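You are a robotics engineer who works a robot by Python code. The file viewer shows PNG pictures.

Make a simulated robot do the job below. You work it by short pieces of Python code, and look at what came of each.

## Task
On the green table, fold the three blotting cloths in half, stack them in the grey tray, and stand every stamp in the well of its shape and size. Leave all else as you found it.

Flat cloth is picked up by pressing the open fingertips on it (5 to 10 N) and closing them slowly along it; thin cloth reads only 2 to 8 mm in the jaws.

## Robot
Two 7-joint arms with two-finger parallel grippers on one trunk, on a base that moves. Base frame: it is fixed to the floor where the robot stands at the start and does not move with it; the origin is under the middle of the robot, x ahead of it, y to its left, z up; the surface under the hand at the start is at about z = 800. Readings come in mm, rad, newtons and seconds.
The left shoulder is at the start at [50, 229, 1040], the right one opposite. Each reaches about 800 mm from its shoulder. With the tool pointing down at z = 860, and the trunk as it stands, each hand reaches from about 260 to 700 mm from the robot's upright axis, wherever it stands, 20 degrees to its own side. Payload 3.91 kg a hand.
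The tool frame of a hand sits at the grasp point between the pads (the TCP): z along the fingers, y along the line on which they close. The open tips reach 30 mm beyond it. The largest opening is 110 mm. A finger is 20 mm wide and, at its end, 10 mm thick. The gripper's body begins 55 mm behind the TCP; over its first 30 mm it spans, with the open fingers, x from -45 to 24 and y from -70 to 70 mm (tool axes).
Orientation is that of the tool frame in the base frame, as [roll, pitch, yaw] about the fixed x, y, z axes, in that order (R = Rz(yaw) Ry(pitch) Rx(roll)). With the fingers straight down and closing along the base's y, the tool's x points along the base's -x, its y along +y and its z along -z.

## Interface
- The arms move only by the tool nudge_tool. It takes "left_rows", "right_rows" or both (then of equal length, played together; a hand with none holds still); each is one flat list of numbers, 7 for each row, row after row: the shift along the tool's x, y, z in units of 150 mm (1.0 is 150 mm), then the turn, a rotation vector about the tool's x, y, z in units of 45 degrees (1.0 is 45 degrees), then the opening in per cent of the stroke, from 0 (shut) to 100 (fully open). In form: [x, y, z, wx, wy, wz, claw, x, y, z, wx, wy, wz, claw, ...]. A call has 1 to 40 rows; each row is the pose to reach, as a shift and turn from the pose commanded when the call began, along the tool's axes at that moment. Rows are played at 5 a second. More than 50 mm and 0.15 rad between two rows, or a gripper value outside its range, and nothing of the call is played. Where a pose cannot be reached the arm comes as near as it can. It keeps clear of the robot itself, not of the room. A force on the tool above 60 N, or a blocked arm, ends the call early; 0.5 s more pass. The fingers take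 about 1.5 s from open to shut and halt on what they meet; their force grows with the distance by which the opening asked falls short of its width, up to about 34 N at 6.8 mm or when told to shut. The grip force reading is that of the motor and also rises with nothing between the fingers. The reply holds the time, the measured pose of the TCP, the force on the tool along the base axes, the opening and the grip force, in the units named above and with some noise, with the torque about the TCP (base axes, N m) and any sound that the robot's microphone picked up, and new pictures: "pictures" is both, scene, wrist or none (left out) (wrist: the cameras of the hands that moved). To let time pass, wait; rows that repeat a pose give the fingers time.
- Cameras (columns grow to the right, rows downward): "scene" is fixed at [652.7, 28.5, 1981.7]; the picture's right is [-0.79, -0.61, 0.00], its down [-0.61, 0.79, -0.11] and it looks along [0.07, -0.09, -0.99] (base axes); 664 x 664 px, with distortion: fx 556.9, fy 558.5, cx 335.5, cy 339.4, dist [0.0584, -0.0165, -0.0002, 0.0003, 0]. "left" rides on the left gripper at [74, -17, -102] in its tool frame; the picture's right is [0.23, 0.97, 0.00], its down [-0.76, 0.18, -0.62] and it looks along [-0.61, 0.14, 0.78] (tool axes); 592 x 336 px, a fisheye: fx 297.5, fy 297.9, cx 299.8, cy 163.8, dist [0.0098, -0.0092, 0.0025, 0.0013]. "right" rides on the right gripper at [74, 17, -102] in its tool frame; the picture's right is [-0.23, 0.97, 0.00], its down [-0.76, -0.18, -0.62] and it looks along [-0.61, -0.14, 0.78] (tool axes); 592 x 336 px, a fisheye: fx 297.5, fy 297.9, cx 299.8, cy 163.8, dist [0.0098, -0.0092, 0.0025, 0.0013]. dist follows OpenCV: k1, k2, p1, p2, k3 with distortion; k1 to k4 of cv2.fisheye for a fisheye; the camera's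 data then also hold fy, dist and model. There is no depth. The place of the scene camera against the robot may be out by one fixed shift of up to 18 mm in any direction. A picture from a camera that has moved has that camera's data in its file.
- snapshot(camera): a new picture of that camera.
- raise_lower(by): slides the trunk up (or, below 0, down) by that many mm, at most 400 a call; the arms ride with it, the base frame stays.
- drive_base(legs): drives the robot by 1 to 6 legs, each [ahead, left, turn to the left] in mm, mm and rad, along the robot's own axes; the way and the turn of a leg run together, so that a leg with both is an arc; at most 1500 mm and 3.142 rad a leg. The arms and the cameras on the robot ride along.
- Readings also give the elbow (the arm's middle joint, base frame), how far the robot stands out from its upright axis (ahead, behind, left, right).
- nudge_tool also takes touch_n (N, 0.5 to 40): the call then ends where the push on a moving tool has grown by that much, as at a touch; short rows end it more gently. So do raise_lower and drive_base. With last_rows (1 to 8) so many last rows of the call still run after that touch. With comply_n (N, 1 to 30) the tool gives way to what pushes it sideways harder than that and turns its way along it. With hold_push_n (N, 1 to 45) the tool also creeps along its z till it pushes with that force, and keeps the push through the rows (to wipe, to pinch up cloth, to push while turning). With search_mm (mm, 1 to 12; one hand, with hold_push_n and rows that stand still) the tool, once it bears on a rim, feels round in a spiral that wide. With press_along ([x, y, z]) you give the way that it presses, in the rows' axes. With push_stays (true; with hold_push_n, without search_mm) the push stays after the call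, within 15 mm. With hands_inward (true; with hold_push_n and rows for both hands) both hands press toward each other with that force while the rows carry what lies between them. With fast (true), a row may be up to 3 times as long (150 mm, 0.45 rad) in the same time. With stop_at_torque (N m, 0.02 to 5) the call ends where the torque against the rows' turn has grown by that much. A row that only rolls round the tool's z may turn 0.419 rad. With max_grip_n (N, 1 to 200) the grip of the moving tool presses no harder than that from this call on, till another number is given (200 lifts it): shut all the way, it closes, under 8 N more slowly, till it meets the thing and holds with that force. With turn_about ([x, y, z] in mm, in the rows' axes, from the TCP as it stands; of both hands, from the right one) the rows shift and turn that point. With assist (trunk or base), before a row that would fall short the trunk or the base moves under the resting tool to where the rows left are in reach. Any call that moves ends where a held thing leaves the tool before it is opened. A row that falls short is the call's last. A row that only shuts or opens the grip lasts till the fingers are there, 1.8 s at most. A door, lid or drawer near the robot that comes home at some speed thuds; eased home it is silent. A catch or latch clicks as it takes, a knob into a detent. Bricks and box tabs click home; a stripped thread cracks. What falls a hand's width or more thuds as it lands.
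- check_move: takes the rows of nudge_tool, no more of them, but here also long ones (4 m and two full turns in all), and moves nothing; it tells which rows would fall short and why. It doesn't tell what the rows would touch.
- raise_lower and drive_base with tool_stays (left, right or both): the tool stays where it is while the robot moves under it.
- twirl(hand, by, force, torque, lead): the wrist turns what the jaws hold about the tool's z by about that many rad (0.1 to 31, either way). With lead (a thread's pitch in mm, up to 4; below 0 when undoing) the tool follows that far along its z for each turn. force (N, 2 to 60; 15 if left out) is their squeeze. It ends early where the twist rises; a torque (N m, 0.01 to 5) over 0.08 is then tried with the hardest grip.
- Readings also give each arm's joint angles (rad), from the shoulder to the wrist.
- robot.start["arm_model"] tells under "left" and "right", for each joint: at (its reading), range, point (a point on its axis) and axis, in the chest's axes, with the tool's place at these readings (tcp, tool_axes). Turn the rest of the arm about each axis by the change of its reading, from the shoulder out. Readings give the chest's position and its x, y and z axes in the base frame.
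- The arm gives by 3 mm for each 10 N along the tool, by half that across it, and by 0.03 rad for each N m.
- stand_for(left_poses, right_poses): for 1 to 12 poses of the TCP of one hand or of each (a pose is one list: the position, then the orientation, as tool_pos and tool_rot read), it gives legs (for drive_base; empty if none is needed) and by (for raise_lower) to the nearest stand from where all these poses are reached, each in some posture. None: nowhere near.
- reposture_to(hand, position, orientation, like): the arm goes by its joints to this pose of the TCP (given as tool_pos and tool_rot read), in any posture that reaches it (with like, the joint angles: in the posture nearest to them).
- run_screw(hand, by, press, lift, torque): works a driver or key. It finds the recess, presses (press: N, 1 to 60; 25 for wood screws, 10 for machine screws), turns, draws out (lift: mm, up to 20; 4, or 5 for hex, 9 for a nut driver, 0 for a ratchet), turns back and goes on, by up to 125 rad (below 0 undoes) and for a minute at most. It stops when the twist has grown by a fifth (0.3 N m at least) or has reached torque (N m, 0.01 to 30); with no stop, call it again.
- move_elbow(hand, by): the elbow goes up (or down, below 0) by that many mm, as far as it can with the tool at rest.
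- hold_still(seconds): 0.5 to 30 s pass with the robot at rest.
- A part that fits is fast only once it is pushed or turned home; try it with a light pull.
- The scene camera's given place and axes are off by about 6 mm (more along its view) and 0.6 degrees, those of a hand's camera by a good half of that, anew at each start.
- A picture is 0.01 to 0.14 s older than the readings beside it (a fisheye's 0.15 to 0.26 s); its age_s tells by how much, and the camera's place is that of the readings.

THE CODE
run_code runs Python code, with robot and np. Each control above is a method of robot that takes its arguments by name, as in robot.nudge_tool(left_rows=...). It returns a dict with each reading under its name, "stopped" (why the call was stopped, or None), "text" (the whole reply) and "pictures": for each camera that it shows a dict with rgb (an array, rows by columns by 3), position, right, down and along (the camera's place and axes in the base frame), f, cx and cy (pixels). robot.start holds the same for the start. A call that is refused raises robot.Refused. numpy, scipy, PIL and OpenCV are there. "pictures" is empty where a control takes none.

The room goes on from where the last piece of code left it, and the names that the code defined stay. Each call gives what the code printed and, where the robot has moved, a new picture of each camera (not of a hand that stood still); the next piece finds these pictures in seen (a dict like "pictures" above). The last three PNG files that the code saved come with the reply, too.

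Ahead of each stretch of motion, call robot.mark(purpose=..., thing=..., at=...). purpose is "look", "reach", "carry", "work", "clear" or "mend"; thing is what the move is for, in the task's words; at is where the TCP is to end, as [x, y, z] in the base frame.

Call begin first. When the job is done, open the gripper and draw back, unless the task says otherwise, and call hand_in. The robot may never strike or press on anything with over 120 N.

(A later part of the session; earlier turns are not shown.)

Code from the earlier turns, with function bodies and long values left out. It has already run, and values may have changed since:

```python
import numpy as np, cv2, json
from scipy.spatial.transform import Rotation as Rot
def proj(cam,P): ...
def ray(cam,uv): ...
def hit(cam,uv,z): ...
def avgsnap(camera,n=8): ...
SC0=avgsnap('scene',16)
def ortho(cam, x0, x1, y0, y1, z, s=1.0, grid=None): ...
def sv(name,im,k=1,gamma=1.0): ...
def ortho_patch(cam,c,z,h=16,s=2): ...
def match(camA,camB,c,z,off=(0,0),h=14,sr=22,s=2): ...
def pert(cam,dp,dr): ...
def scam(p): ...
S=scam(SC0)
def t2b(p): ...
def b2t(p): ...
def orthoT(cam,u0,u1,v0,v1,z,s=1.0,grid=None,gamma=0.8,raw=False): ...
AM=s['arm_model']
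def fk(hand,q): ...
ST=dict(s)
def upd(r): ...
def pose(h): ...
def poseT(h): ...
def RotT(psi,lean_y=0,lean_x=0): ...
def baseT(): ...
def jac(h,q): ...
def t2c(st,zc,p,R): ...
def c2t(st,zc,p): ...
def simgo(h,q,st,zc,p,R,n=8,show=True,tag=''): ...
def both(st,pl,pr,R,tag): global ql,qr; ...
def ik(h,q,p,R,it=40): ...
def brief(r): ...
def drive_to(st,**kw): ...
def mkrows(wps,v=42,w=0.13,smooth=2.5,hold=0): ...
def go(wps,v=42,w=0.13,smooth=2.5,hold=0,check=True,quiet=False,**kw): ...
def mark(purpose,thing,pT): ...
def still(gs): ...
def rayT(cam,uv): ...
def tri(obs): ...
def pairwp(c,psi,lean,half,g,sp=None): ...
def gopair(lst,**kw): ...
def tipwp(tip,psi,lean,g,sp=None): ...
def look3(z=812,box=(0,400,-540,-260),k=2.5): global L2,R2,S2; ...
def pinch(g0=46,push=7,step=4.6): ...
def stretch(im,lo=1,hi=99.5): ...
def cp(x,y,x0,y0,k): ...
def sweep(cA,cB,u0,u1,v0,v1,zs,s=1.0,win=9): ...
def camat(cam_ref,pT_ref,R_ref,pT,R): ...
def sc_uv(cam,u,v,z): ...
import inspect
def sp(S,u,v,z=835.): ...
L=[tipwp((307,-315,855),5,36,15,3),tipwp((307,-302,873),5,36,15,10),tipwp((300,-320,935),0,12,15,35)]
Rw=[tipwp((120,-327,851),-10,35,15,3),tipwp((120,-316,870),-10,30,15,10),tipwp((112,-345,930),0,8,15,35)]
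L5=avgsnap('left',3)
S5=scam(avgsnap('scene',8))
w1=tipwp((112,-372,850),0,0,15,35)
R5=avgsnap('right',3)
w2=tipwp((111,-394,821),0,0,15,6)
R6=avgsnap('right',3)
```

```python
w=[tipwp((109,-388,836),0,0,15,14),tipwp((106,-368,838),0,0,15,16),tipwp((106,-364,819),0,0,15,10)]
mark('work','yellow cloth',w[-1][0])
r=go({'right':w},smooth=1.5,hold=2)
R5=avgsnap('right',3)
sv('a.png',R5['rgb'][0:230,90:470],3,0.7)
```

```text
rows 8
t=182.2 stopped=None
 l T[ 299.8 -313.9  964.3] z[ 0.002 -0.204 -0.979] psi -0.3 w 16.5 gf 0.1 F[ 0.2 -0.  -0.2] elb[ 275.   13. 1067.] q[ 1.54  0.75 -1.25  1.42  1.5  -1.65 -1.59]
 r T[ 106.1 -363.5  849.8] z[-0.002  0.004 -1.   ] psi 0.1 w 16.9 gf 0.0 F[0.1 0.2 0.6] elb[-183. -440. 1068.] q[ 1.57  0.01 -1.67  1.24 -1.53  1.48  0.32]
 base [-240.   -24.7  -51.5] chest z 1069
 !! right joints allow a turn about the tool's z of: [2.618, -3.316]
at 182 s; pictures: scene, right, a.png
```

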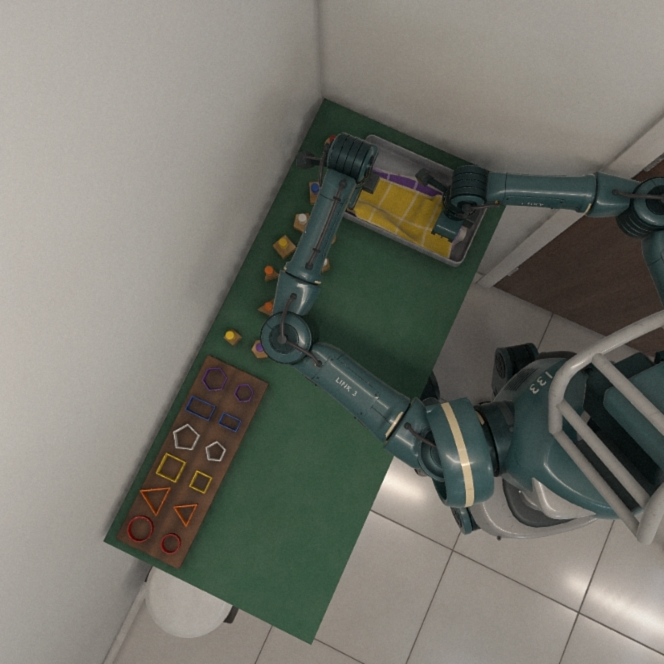

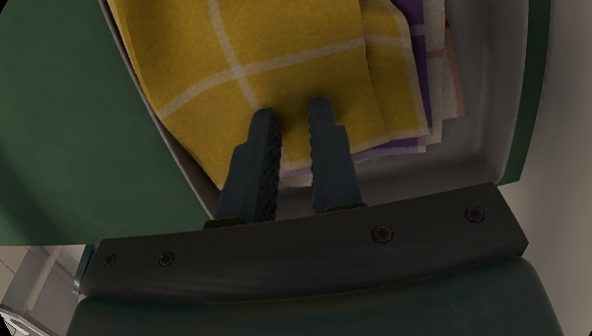

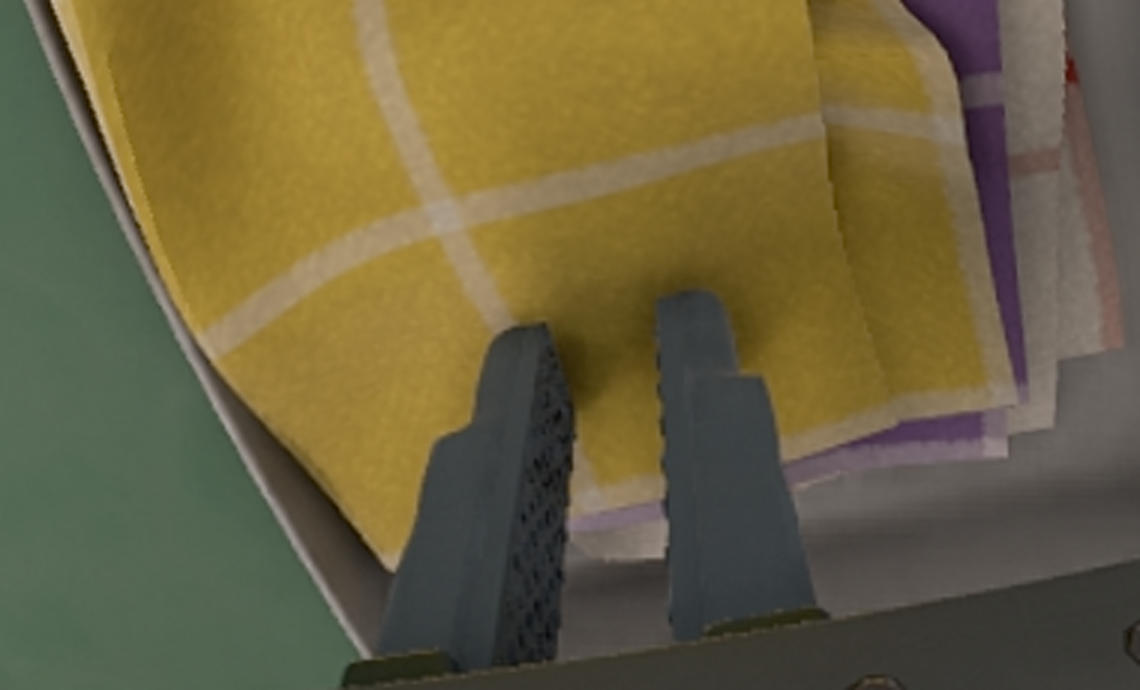

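```python
w=[tipwp((106,-365,816),0,0,15,4),tipwp((106,-384,815.5),0,0,15,6)]
r=go({'right':w},smooth=1.2,hold=2)
R6=avgsnap('right',3)
sv('a.png',R6['rgb'][0:230,90:470],3,0.7)
sv('c.png',np.hstack([orthoT(c,40,200,-480,-280,818,3,20,0.7) for c in (R5,R6)]))
```

```text
rows 8
t=184.1 stopped=None
 l T[ 299.8 -313.9  964.3] z[ 0.002 -0.204 -0.979] psi -0.3 w 16.5 gf 0.0 F[ 0.3 -0.1 -0.2] elb[ 275.   13. 1067.] q[ 1.54  0.75 -1.25  1.42  1.5  -1.65 -1.59]
 r T[ 105.4 -384.9  845.2] z[ 0.002 -0.004 -1.   ] psi -0.4 w 16.0 gf 0.1 F[0.3 0.2 0.7] elb[-188. -444. 1065.] q[ 1.56  0.03 -1.68  1.2  -1.54  1.47  0.27]
 base [-240.   -24.7  -51.5] chest z 1069
 !! right joints allow a turn about the tool's z of: [2.793, -3.142]
at 184 s; pictures: scene, right, a.png, c.png
```

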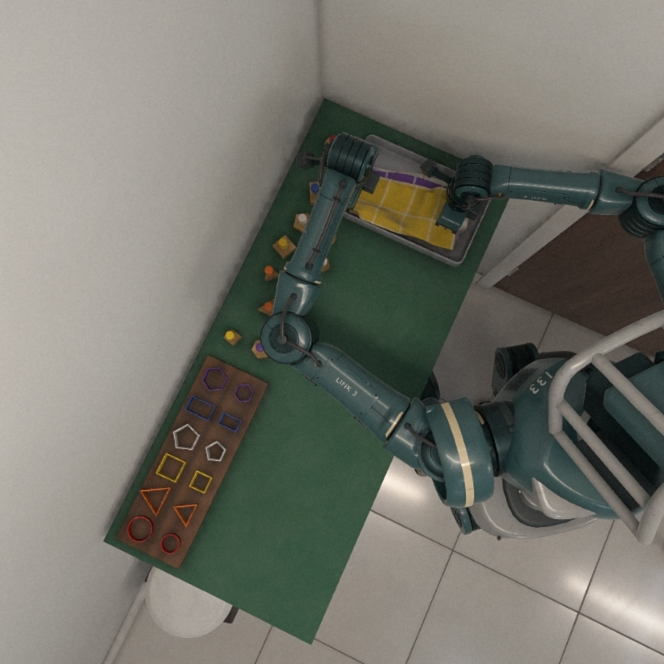

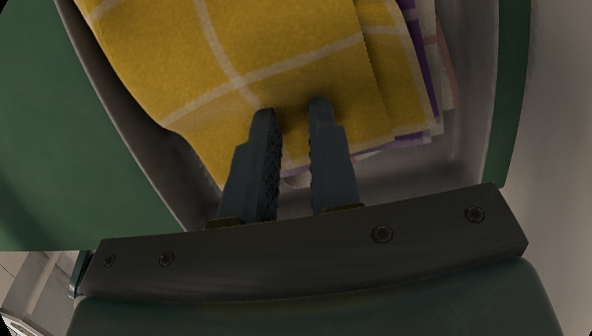

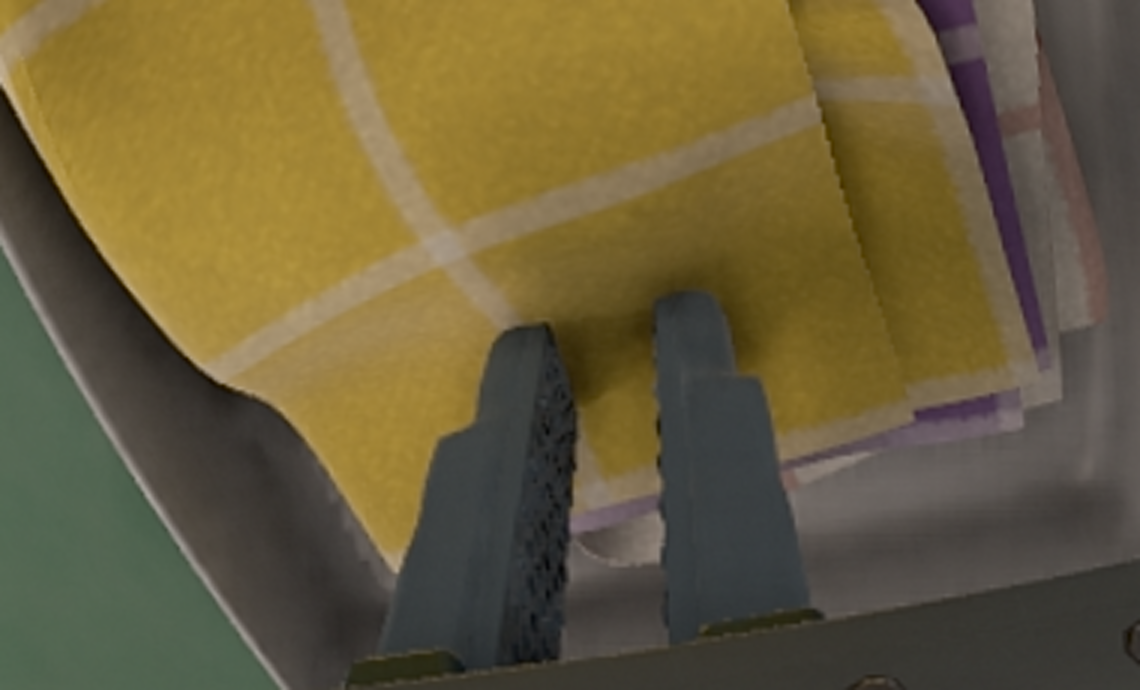

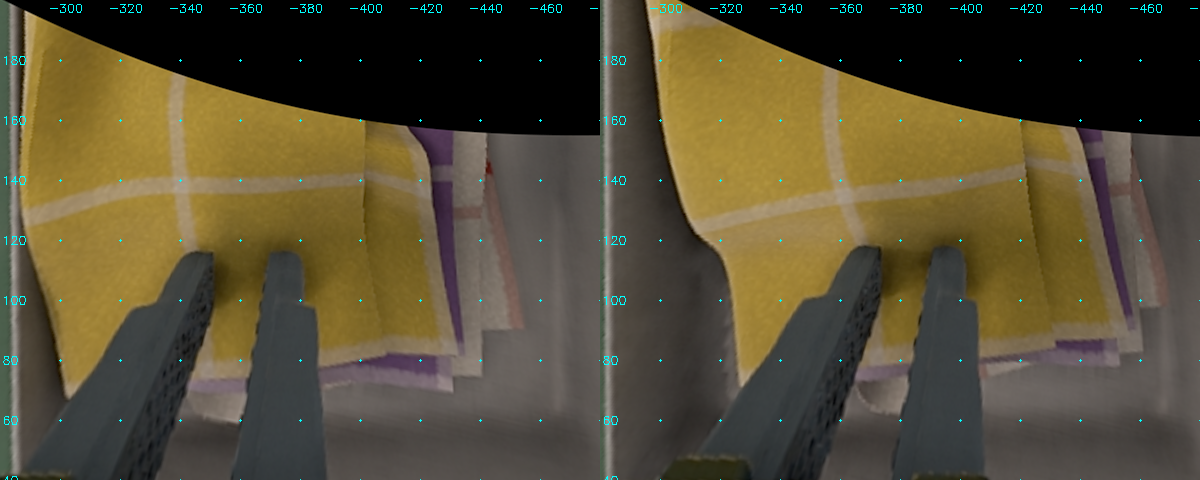

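```python
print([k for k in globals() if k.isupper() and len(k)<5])
print(type(S),type(SC0))
Sn=scam(avgsnap('scene',16))
try:
    c0=scam(S) if 'rgb' in S else None
except Exception as e: print(e)
sv('a.png',orthoT(SC0 if isinstance(SC0,dict) else c0,260,460,-470,90,818,2.6,20,0.75))
sv('b.png',orthoT(Sn,280,470,90,530,815,3.2,20,0.75))
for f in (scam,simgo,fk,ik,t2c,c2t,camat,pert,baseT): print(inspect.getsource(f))
```

```text
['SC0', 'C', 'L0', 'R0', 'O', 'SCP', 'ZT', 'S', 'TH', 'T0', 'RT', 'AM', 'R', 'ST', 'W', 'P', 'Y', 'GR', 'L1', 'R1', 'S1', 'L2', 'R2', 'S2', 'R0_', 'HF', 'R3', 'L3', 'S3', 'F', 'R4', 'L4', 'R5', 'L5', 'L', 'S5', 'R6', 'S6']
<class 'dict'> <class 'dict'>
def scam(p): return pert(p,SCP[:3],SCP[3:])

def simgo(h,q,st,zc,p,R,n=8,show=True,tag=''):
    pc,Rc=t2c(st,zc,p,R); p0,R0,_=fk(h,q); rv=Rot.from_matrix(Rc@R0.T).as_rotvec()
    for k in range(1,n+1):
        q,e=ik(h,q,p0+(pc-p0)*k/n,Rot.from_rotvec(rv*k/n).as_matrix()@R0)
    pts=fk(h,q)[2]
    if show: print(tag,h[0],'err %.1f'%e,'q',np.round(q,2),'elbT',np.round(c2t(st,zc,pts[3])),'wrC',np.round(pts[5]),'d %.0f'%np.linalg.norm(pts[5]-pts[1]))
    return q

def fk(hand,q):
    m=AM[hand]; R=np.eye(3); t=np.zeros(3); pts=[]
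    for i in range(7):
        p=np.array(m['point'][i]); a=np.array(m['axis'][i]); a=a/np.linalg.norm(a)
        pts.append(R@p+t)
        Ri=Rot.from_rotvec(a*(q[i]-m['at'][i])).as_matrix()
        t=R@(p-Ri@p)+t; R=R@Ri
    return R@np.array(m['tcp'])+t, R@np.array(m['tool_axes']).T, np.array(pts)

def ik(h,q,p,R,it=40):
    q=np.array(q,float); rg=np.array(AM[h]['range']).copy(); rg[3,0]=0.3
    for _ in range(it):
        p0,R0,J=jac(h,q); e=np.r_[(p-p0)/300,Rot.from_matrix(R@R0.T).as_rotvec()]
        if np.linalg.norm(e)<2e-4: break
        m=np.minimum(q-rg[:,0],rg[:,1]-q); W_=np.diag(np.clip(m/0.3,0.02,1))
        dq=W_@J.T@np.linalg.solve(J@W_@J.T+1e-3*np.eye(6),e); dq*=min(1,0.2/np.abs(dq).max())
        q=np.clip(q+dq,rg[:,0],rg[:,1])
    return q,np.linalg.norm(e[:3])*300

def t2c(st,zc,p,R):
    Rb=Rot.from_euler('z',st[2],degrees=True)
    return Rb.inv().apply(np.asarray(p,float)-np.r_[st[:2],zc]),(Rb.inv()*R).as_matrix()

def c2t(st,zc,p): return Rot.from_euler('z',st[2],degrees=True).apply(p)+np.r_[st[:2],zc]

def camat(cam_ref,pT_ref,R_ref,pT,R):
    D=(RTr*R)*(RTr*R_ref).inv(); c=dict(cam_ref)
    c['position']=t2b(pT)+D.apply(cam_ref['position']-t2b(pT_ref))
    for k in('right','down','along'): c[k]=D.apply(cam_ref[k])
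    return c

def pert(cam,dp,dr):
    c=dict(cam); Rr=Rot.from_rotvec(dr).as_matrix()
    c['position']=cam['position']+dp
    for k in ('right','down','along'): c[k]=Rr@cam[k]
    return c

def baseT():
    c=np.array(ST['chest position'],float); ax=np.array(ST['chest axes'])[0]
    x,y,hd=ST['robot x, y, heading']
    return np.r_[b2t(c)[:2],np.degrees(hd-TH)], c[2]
at 184 s; pictures: a.png, b.png
```

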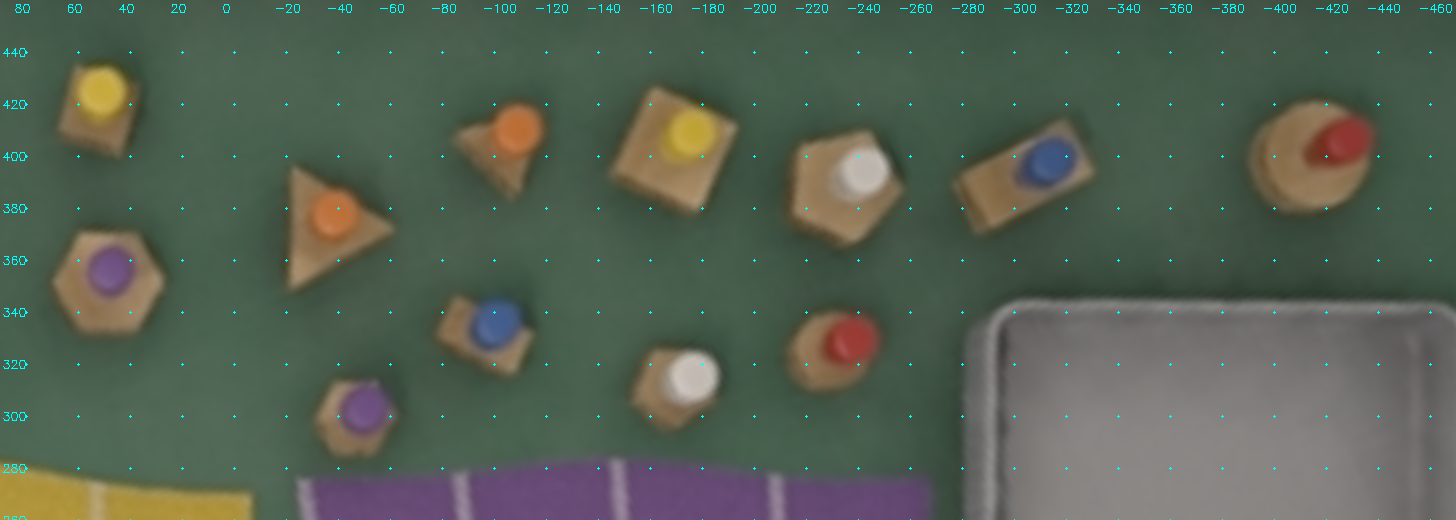

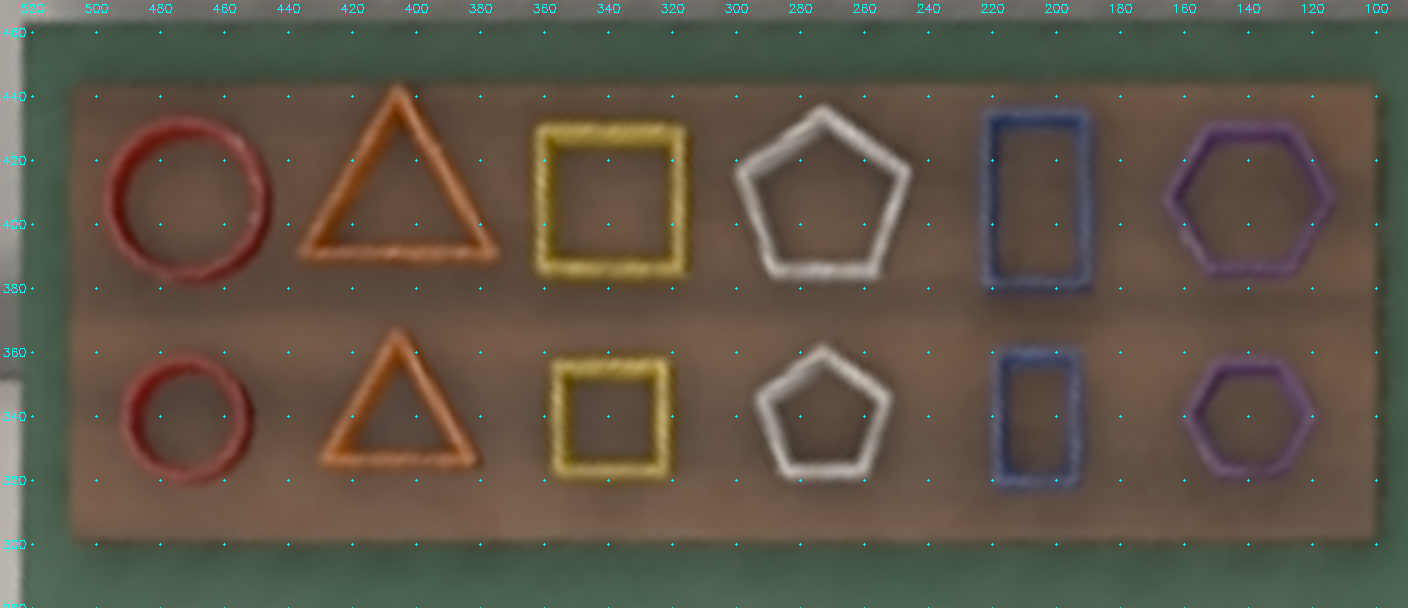

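```python
STAMP={ # name: (u,v, azimuth of mark, symmetry)
'yellow small square':(416,43,-18,90),'purple big hexagon':(346,39,91.5,60),'orange big triangle':(368,-45,29,120),'purple small hexagon':(294,-57,91,60),
'orange small triangle':(403,-114,-46,120),'blue small rectangle':(327,-108,65,180),'yellow big square':(400,-180,-26,90),'white small pentagon':(307,-183,31,72),
'white big pentagon':(386,-246,-21,72),'red small circle':(322,-243,0,0),'blue big rectangle':(391,-316,-61,180),'red big circle':(399,-428,0,0)}
WV={'hexagon':140,'rectangle':206,'pentagon':273,'square':339,'triangle':405.5,'circle':471.5}
def wellof(n):
    _,sz,sh=n.split(); return (408 if sz=='big' else 339),WV[sh],(90 if sh=='hexagon' else 0)
PS={'yellow small square':(5,23),'purple big hexagon':(12,10.5),'orange big triangle':(30,1),'purple small hexagon':(10,9),'orange small triangle':(-10,36),
'blue small rectangle':(35,-30),'yellow big square':(-8,18),'white small pentagon':(-15,26),'white big pentagon':(-10,11),'red small circle':(-10,35),'blue big rectangle':(-30,31),'red big circle':(-35,40)}
TILT=28
def Rst(psi): return RotT(psi,TILT,0)
def tcp_for(G,psi): return np.array(G,float)-15*Rst(psi).as_matrix()[:,2]
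def trial(st,zc,show=False):
    q=np.array(ST['right_joint angles']); worst=0; dmax=0; j2=9; ez=9999
    q=simgo('right',q,np.array(st),zc,c2t(st,zc,np.array([480,-330,-100.])),Rst(st[2]-20),show=False)
    for n,(u,v,a,s) in STAMP.items():
        wu,wv,_=wellof(n)
        for G,psi in (((u+5,v,930),PS[n][0]),((u+5,v,858),PS[n][0]),((u+5,v,930),PS[n][0]),((wu+5,wv,930),PS[n][1]),((wu+5,wv,865),PS[n][1]),((wu+5,wv,930),PS[n][1])):
            p=tcp_for(G,psi); q=simgo('right',q,np.array(st),zc,p,Rst(psi),n=4,show=show and G[2]<900,tag=n[:18])
            pp,_,pts=fk('right',q); worst=max(worst,np.linalg.norm(c2t(st,zc,pp)-p)); dmax=max(dmax,np.linalg.norm(pts[5]-pts[1])); j2=min(j2,q[1]); ez=min(ez,c2t(st,zc,pts[3])[2])
    return round(worst,1),round(dmax),round(j2,2),round(ez)
for st in [(-240,150,40),(-240,190,40),(-240,150,50),(-240,130,45),(-240,170,45),(-240,200,35)]:
    print(st,trial(st,1068))
print(AM['right']['range'])
```

```text
(-240, 150, 40) (np.float64(0.1), 565, np.float64(0.17), 869)
(-240, 190, 40) (np.float64(0.1), 567, np.float64(0.29), 880)
(-240, 150, 50) (np.float64(23.3), 549, np.float64(0.42), 823)
(-240, 130, 45) (np.float64(0.0), 559, np.float64(0.22), 860)
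(-240, 170, 45) (np.float64(1.6), 557, np.float64(0.33), 834)
(-240, 200, 35) (np.float64(0.1), 572, np.float64(0.18), 924)
[[-1.15192, 2.96706], [-0.40143, 2.56563], [-2.56563, 2.56563], [0.03491, 2.51327], [-2.86234, 2.86234], [-2.00713, 2.00713], [-3.00197, 3.00197]]
at 184 s; pictures: none, as the robot has not moved
```

```python
L=[((293,-268,990),RotT(0,0,-6),28),((258,-140,1010),RotT(0),55),((236,-62,1010),RotT(0),70)]
Rw=[((108,-383,900),RotT(0,2,0),20,30),((160,-350,965),RotT(-8,12,0),30),((248,-292,985),Rst(-15),36)]
mark('clear','yellow cloth',Rw[-1][0])
r=go({'left':L,'right':Rw})
A1=avgsnap('right',4); PA1=poseT('right')
sv('a.png',A1['rgb'],2,0.8)
print(r['text'])
```

```text
rows 10
t=186.8 stopped=None
 l T[ 235.8  -62.4 1009.3] z[ 0.002  0.002 -1.   ] psi 0.3 w 76.2 gf 0.1 F[ 0.4 -0.5 -0.1] elb[ 251.  212. 1079.] q[ 1.6   1.4  -1.13  2.14  1.85 -1.97 -1.44]
 r T[ 247.6 -290.9  985.3] z[ 0.454 -0.118 -0.883] psi -14.8 w 40.5 gf 0.0 F[-0.3  0.1  0.1] elb[-125. -359. 1127.] q[ 1.78 -0.3  -1.56  0.96 -1.68  1.25  0.66]
 base [-240.2  -24.8  -51.5] chest z 1068
 !! left joints allow a turn about the tool's z of: [1.571, -4.363]
 !! right joints allow a turn about the tool's z of: [2.269, -3.665]
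time: 186.8
left_tool_pos: [756.0, -99.3, 1009.3]
left_tool_rot: [-3.14, -0.002, 0.229]
left_wrist_force: [0.5, -0.4, -0.1]
left_ft_torque: [0.04, 0.05, -0.02]
left_width: 76.2
left_grasp_force: 0.1
left_joint angles: [1.604, 1.405, -1.126, 2.142, 1.848, -1.967, -1.442]
left_elbow: [710.0, 172.0, 1079.0]
right_tool_pos: [818.1, -319.5, 985.3]
right_tool_rot: [-3.14, -0.488, -0.035]
right_wrist_force: [-0.3, 0.0, 0.1]
right_ft_torque: [-0.01, -0.05, 0.0]
right_width: 40.5
right_grasp_force: 0.0
right_joint angles: [1.775, -0.304, -1.555, 0.958, -1.679, 1.251, 0.665]
right_elbow: [470.1, -468.1, 1127.1]
left joints allow a turn about the tool's z of: [1.571, -4.363]
right joints allow a turn about the tool's z of: [2.269, -3.665]
trunk travel left (down, up): [-289.0, 214.0]
robot x, y, heading: [286.0, -166.2, -0.675]
stands out: [550.0, 300.0, 600.0, 300.0]
chest position: [283.5, -168.1, 1068.1]
chest axes: [[0.7793, -0.6267, 0.0], [0.6267, 0.7793, 0.0], [0.0, 0.0, 1.0]]
at 187 s; pictures: scene, right, left, a.png
```

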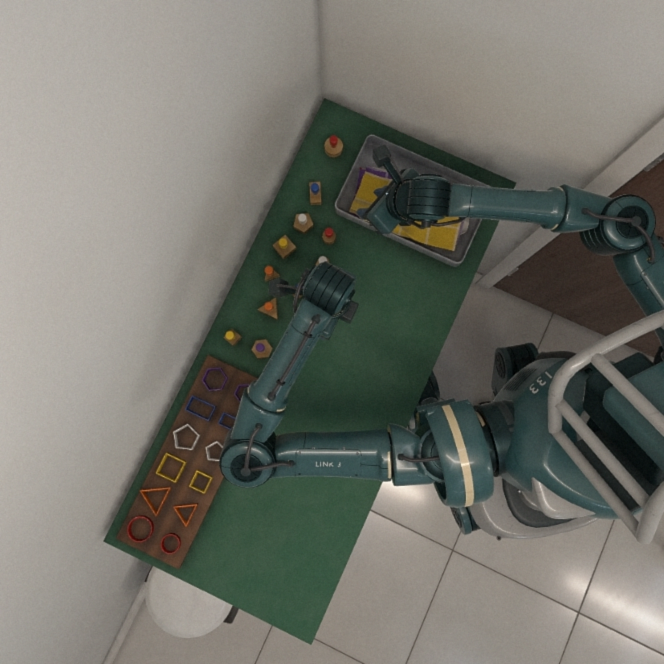

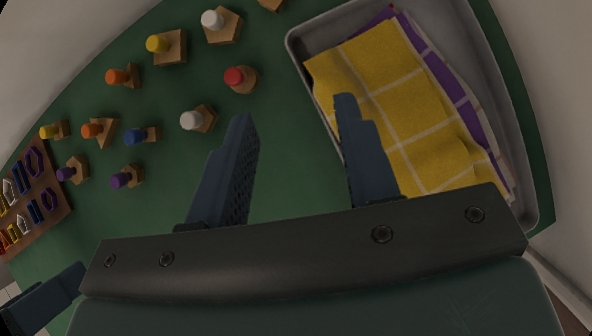

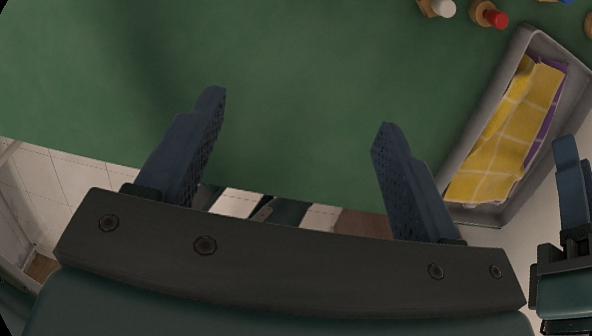

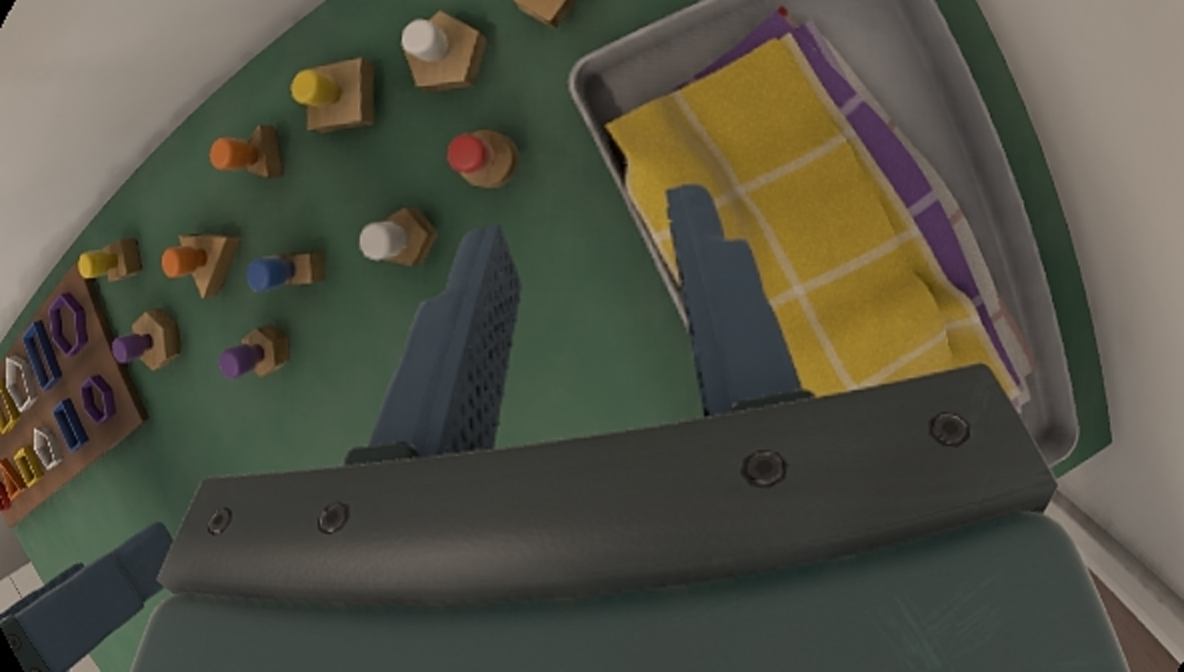

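```python
Sx=scam(avgsnap('scene',4)); im=np.ascontiguousarray(np.clip(Sx['rgb'],0,255).astype(np.uint8))
for k in np.linspace(0,1,12):
    ax=np.array([-240,-25+195*k]); a=np.radians(25.8+89.5*k)
    for rr in (545,620):
        p=np.r_[ax+rr*np.array([np.cos(a),np.sin(a)]),0.]
        uv=proj(Sx,t2b(p)); cv2.circle(im,tuple(int(x) for x in uv),3,(255,0,0),-1)
        p[2]=1079; uv=proj(Sx,t2b(p)); cv2.circle(im,tuple(int(x) for x in uv),3,(0,0,255),-1)
sv('a.png',im,1.5)
q=np.array(ST['right_joint angles']); p,R=poseT('right')
for k in np.linspace(0,1,7):
    st=np.array([-240-10*np.sin(np.pi*k),-25+195*k,-51.5+89.5*k]); q=simgo('right',q,st,1068,p,R)
```

```text
r err 0.0 q [ 1.78 -0.3  -1.56  0.96 -1.68  1.25  0.67] elbT [-124. -359. 1127.] wrC [440. 163.  85.] d 559
 r err 0.0 q [ 1.78  0.12 -1.6   1.28 -1.72  1.28  0.82] elbT [-108. -401. 1132.] wrC [491.  21.  85.] d 514
 r err 0.0 q [ 1.81  0.56 -1.64  1.56 -1.75  1.32  0.91] elbT [ -94. -426. 1131.] wrC [ 495. -135.   85.] d 463
 r err 0.0 q [ 1.85  1.02 -1.67  1.79 -1.78  1.38  0.93] elbT [ -87. -434. 1116.] wrC [ 449. -290.   85.] d 412
 r err 0.0 q [ 1.93  1.52 -1.65  1.96 -1.81  1.48  0.83] elbT [ -90. -415. 1078.] wrC [ 353. -428.   85.] d 372
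 r err 0.0 q [ 1.99  2.01 -1.53  2.03 -1.84  1.63  0.6 ] elbT [ -93. -360. 1022.] wrC [ 215. -533.   85.] d 356
 r err 0.0 q [ 2.    2.42 -1.31  1.96 -1.87  1.73  0.31] elbT [ -85. -277.  981.] wrC [  46. -593.   85.] d 373
at 187 s; pictures: a.png
```

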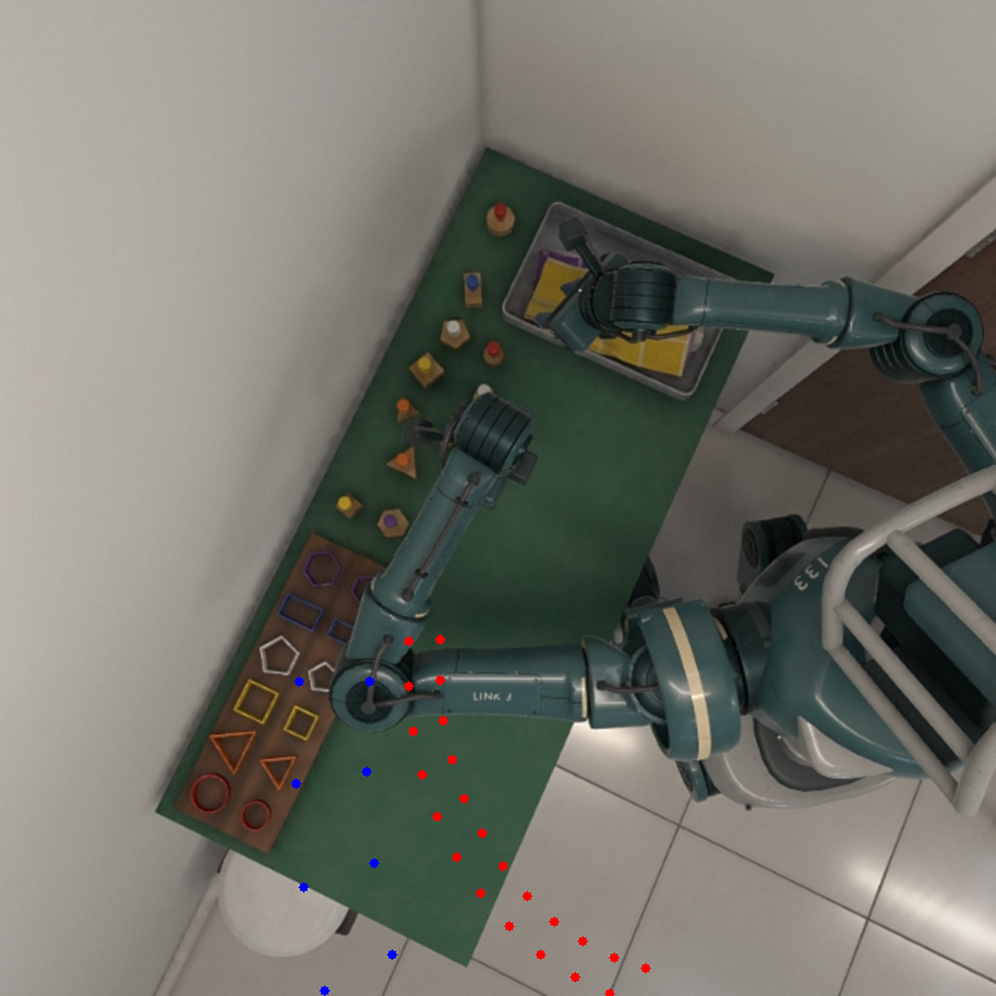

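```python
def legs_to(sts):
    b,_=baseT(); out=[]
    for st in sts:
        d=Rot.from_euler('z',-b[2],degrees=True).apply([st[0]-b[0],st[1]-b[1],0])[:2]; a=np.radians(st[2]-b[2])
        V=np.eye(2) if abs(a)<1e-6 else np.array([[np.sin(a),-(1-np.cos(a))],[1-np.cos(a),np.sin(a)]])/a
        l=np.linalg.solve(V,d); out.append([float(l[0]),float(l[1]),float(a)]); b=np.array(st,float)
    return out
print(trial((-240,190,32),1068))
lg=legs_to([(-250,82,-10),(-240,190,32)]); print(lg)
mark('reach','red small circle stamp',poseT('right')[0])
r=upd(robot.drive_base(legs=lg,tool_stays='right')); brief(r)
A2=avgsnap('right',4); PA2=poseT('right')
sv('a.png',A2['rgb'],2,0.8)
```

```text
(np.float64(0.0), 570, np.float64(0.07), 906)
[[-64.44164740791452, 88.70091274935393, 0.7238692190558413], [31.115638811485802, 106.47560748609612, 0.7330382858376184]]
t=199.4 stopped=None
 l T[-155.9  661.2 1009.5] z[-0.001  0.002 -1.   ] psi 84.6 w 76.2 gf 0.1 F[ 0.5  0.2 -0.1] elb[-428.  703. 1080.] q[ 1.6   1.41 -1.13  2.14  1.85 -1.96 -1.44]
 r T[ 251.4 -286.7  985.1] z[ 0.457 -0.115 -0.882] psi -14.3 w 40.5 gf 0.1 F[-0.1  0.1  0. ] elb[ -95. -276. 1000.] q[ 1.96  2.31 -1.37  1.91 -1.84  1.65  0.32]
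 base [-240.1  191.1   32.6] chest z 1069
at 199 s; pictures: scene, right, left, a.png
```

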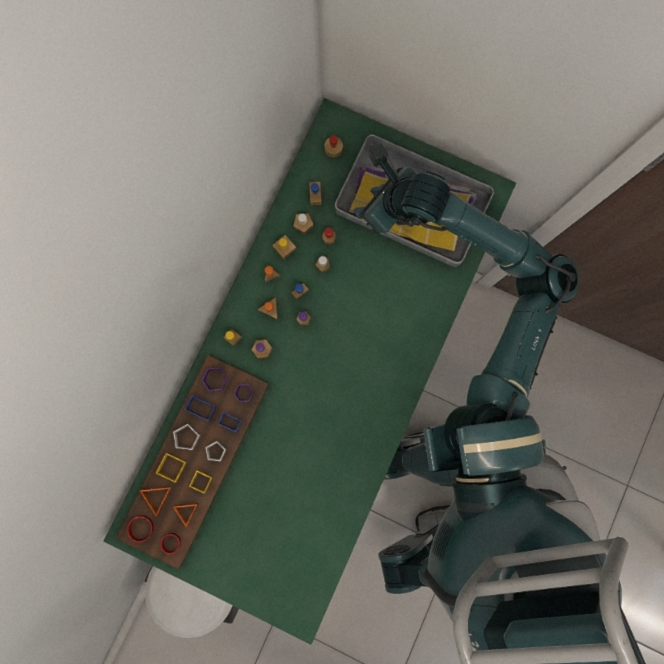

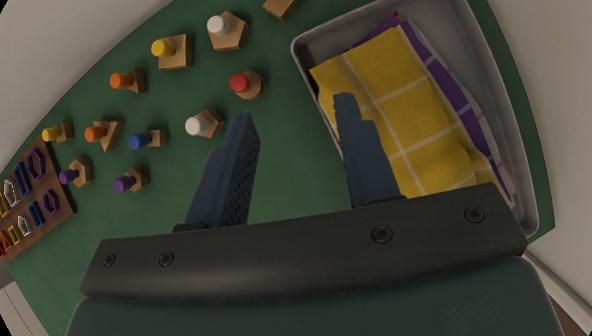

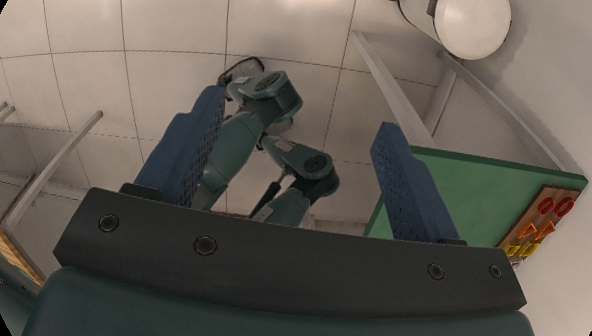

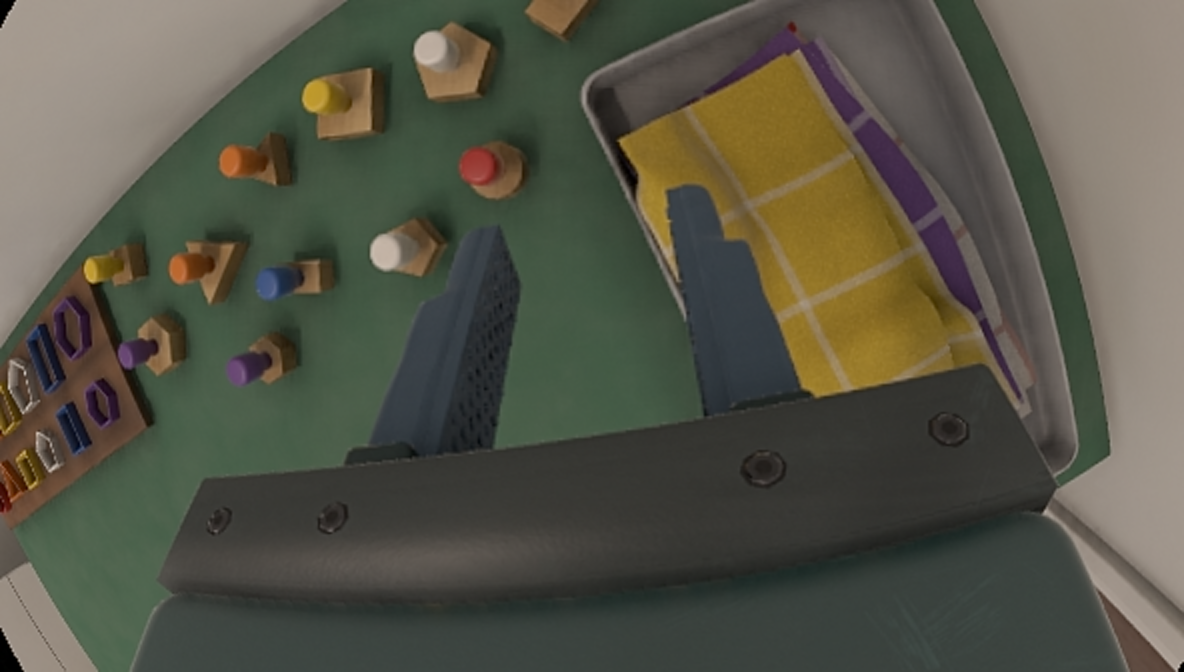

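```python
SS=scam(avgsnap('scene',24))
sv('a.png',orthoT(SS,270,450,-470,90,855,2.6,20,0.75))
sv('b.png',A2['rgb'][0:215,30:310],5,0.8)
sv('c.png',orthoT(SS,270,450,-470,90,818,2.6,20,0.75))
```

```text
at 199 s; pictures: a.png, b.png, c.png
```

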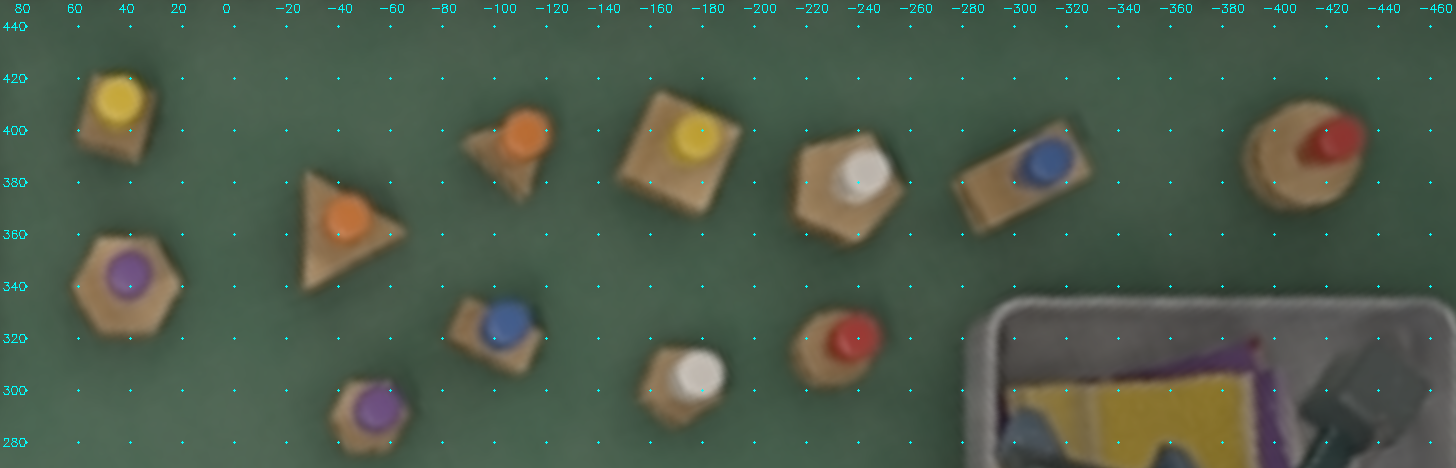

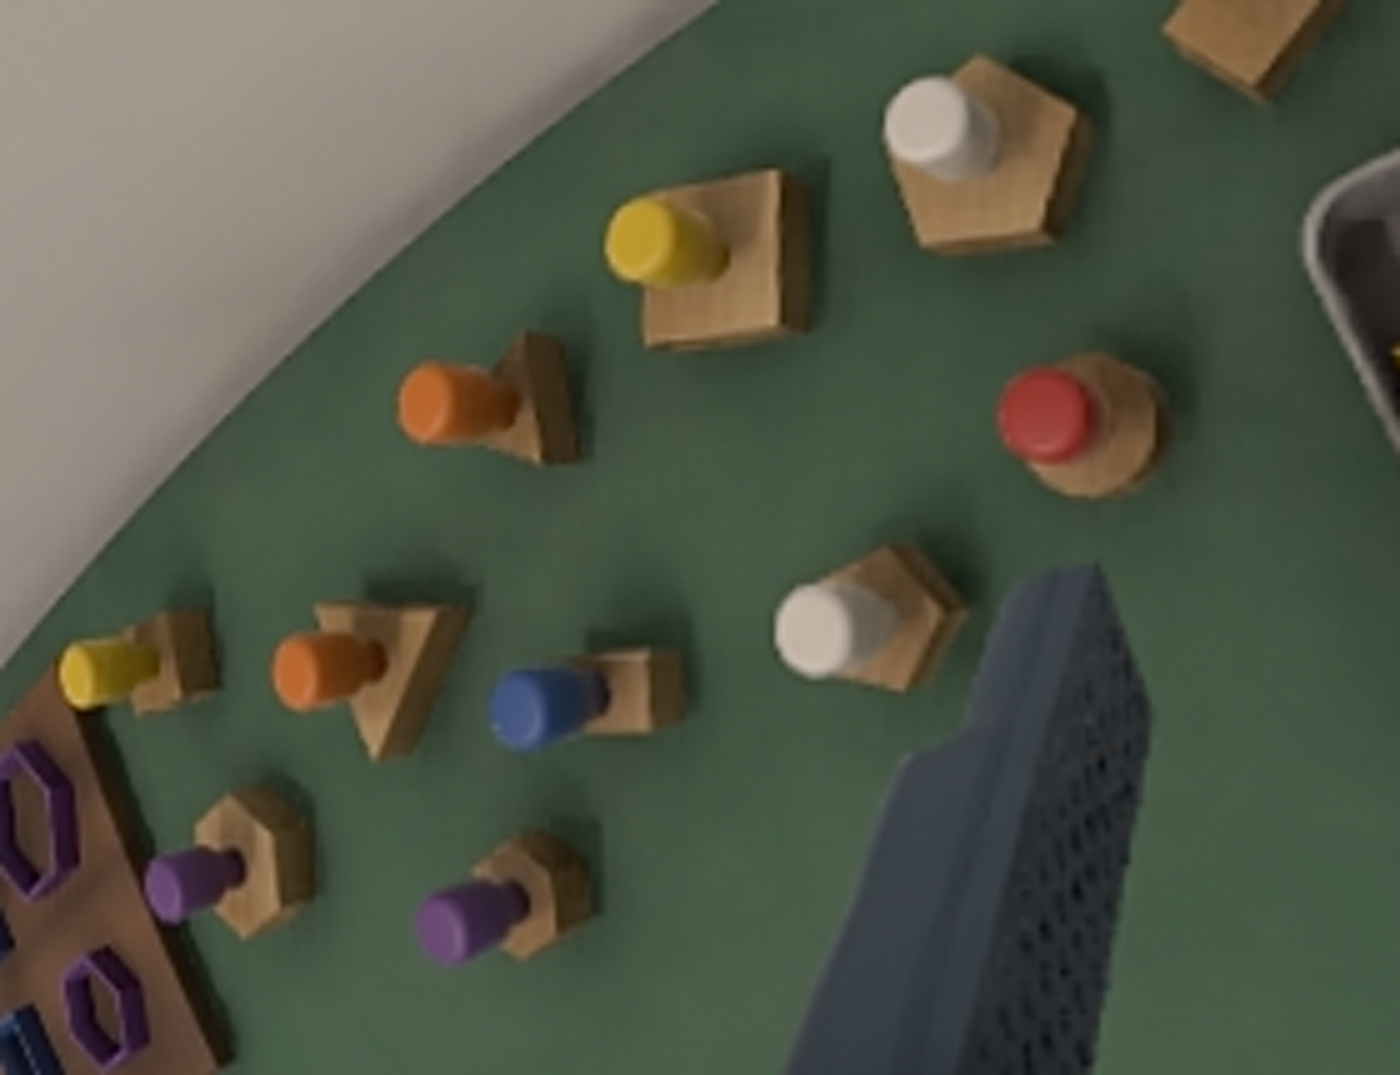

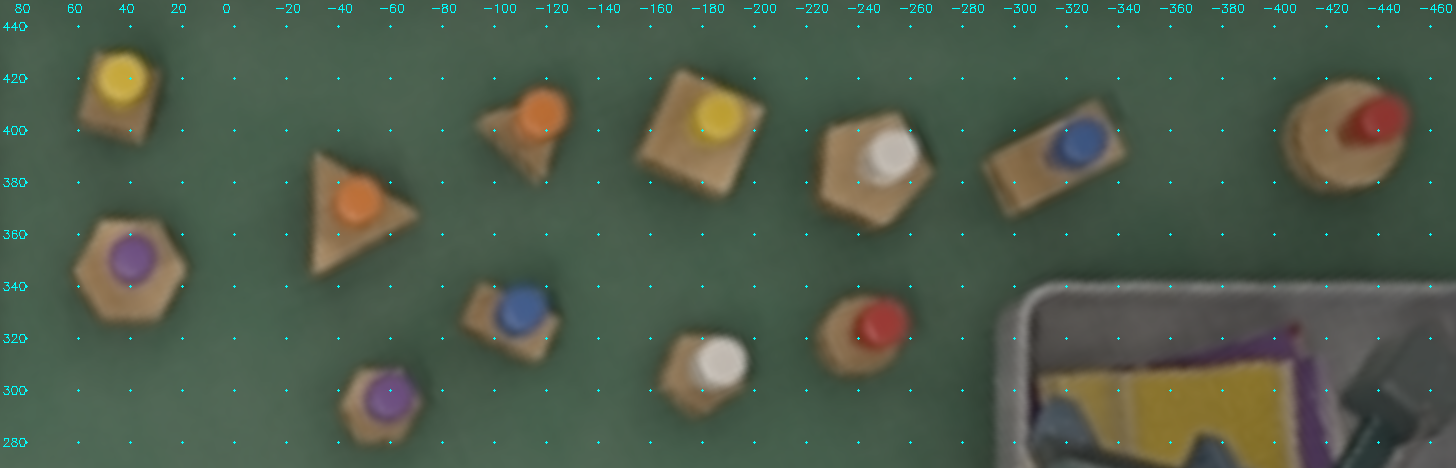

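```python
KA={'yellow small square':((80,675),(119,100)),'purple big hexagon':((165,888),(129,273)),'orange big triangle':((295,673),(347,216)),'purple small hexagon':((443,930),(379,408)),
'orange small triangle':((425,405),(528,133)),'blue small rectangle':((520,711),(507,323)),'yellow big square':((640,242),(698,136)),'white small pentagon':((813,631),(700,373)),
'white big pentagon':((926,122),(867,172)),'red small circle':((1043,416),(857,337))}
for n,(a,b) in KA.items():
    uva=(30+(a[0]+.5)/5-.5,(a[1]+.5)/5-.5); p=(450-b[1]/2.6,90-b[0]/2.6)
    print(n,*[np.round(x,1) for x in tri([(A2,uva),(SS,sp(SS,*p,855.))])])
# base corners
for a,b in [((778,172),(766,110)),((778,333),(724,198)),((645,345),(637,158))]: pass
for a,b in [((778,172),(766,110)),((778,333),(637,158)),((1078,115),(936,174)),((1043,232),(885,228)),((380,760),(312,276)),((443,605),(420,214))]:
    uva=(30+(a[0]+.5)/5-.5,(a[1]+.5)/5-.5); p=(450-b[1]/2.6,90-b[0]/2.6)
    print('corner',*[np.round(x,1) for x in tri([(A2,uva),(SS,sp(SS,*p,818.))])])
```

```text
yellow small square [414.   43.9 842.3] [0.3 0.3]
purple big hexagon [347.   39.9 843.5] [0.1 0.1]
orange big triangle [368.5 -44.6 844.9] [0.3 0.3]
purple small hexagon [294.7 -57.  845.5] [0.5 0.5]
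orange small triangle [ 399.8 -114.3  846.7] [0.8 0.8]
blue small rectangle [ 327.1 -106.5  846.2] [0. 0.]
yellow big square [ 398.7 -180.   847.5] [0.6 0.6]
white small pentagon [ 307.7 -180.9  848.1] [0.3 0.3]
white big pentagon [ 384.6 -244.9  849.3] [0.4 0.4]
red small circle [ 321.3 -241.2  849.7] [0.2 0.2]
corner [ 406.7 -203.8  820.8] [0.4 0.4]
corner [ 397.9 -165.5  762.6] [2.3 2.3]
corner [ 381.1 -267.9  823.5] [1. 1.]
corner [ 362.2 -250.   820. ] [0.3 0.3]
corner [345.3 -30.6 812.9] [0.7 0.7]
corner [368.7 -72.2 813.7] [0.2 0.2]
at 199 s; pictures: none, as the robot has not moved
```

```python
o,d=rayT(A2,(30+1043.5/5-.5,416.5/5-.5)); k=o+d*(847-o[2])/d[2]; print(k)
ZG=841.
psi=-15
mark('reach','red small circle stamp',tcp_for((k[0],k[1],ZG),psi))
r=go({'right':[(tcp_for((k[0],k[1],ZG+45),psi),Rst(psi),40)]})
B1=avgsnap('right',6); PB1=poseT('right')
sv('a.png',B1['rgb'],2.2,0.8); sv('b.png',B1['rgb'][60:200,210:380],7,0.8)
```

```text
[ 322.1759 -240.5226  847.    ]
rows 5
t=200.7 stopped=None
 l T[-156.1  661.3 1009.4] z[-0.001  0.002 -1.   ] psi 84.7 w 76.2 gf 0.0 F[ 0.5  0.3 -0.1] elb[-428.  703. 1080.] q[ 1.6   1.41 -1.13  2.14  1.85 -1.96 -1.44]
 r T[ 315.7 -238.   899. ] z[ 0.456 -0.121 -0.882] psi -14.8 w 43.3 gf 0.0 F[-0.4  0.1  0.1] elb[ -58. -276.  999.] q[ 1.99  2.19 -1.74  1.9  -1.99  1.38  0.53]
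 base [-240.2  191.2   32.6] chest z 1069
 !! right joints allow a turn about the tool's z of: [2.793, -3.665]
at 201 s; pictures: scene, right, a.png, b.png
```

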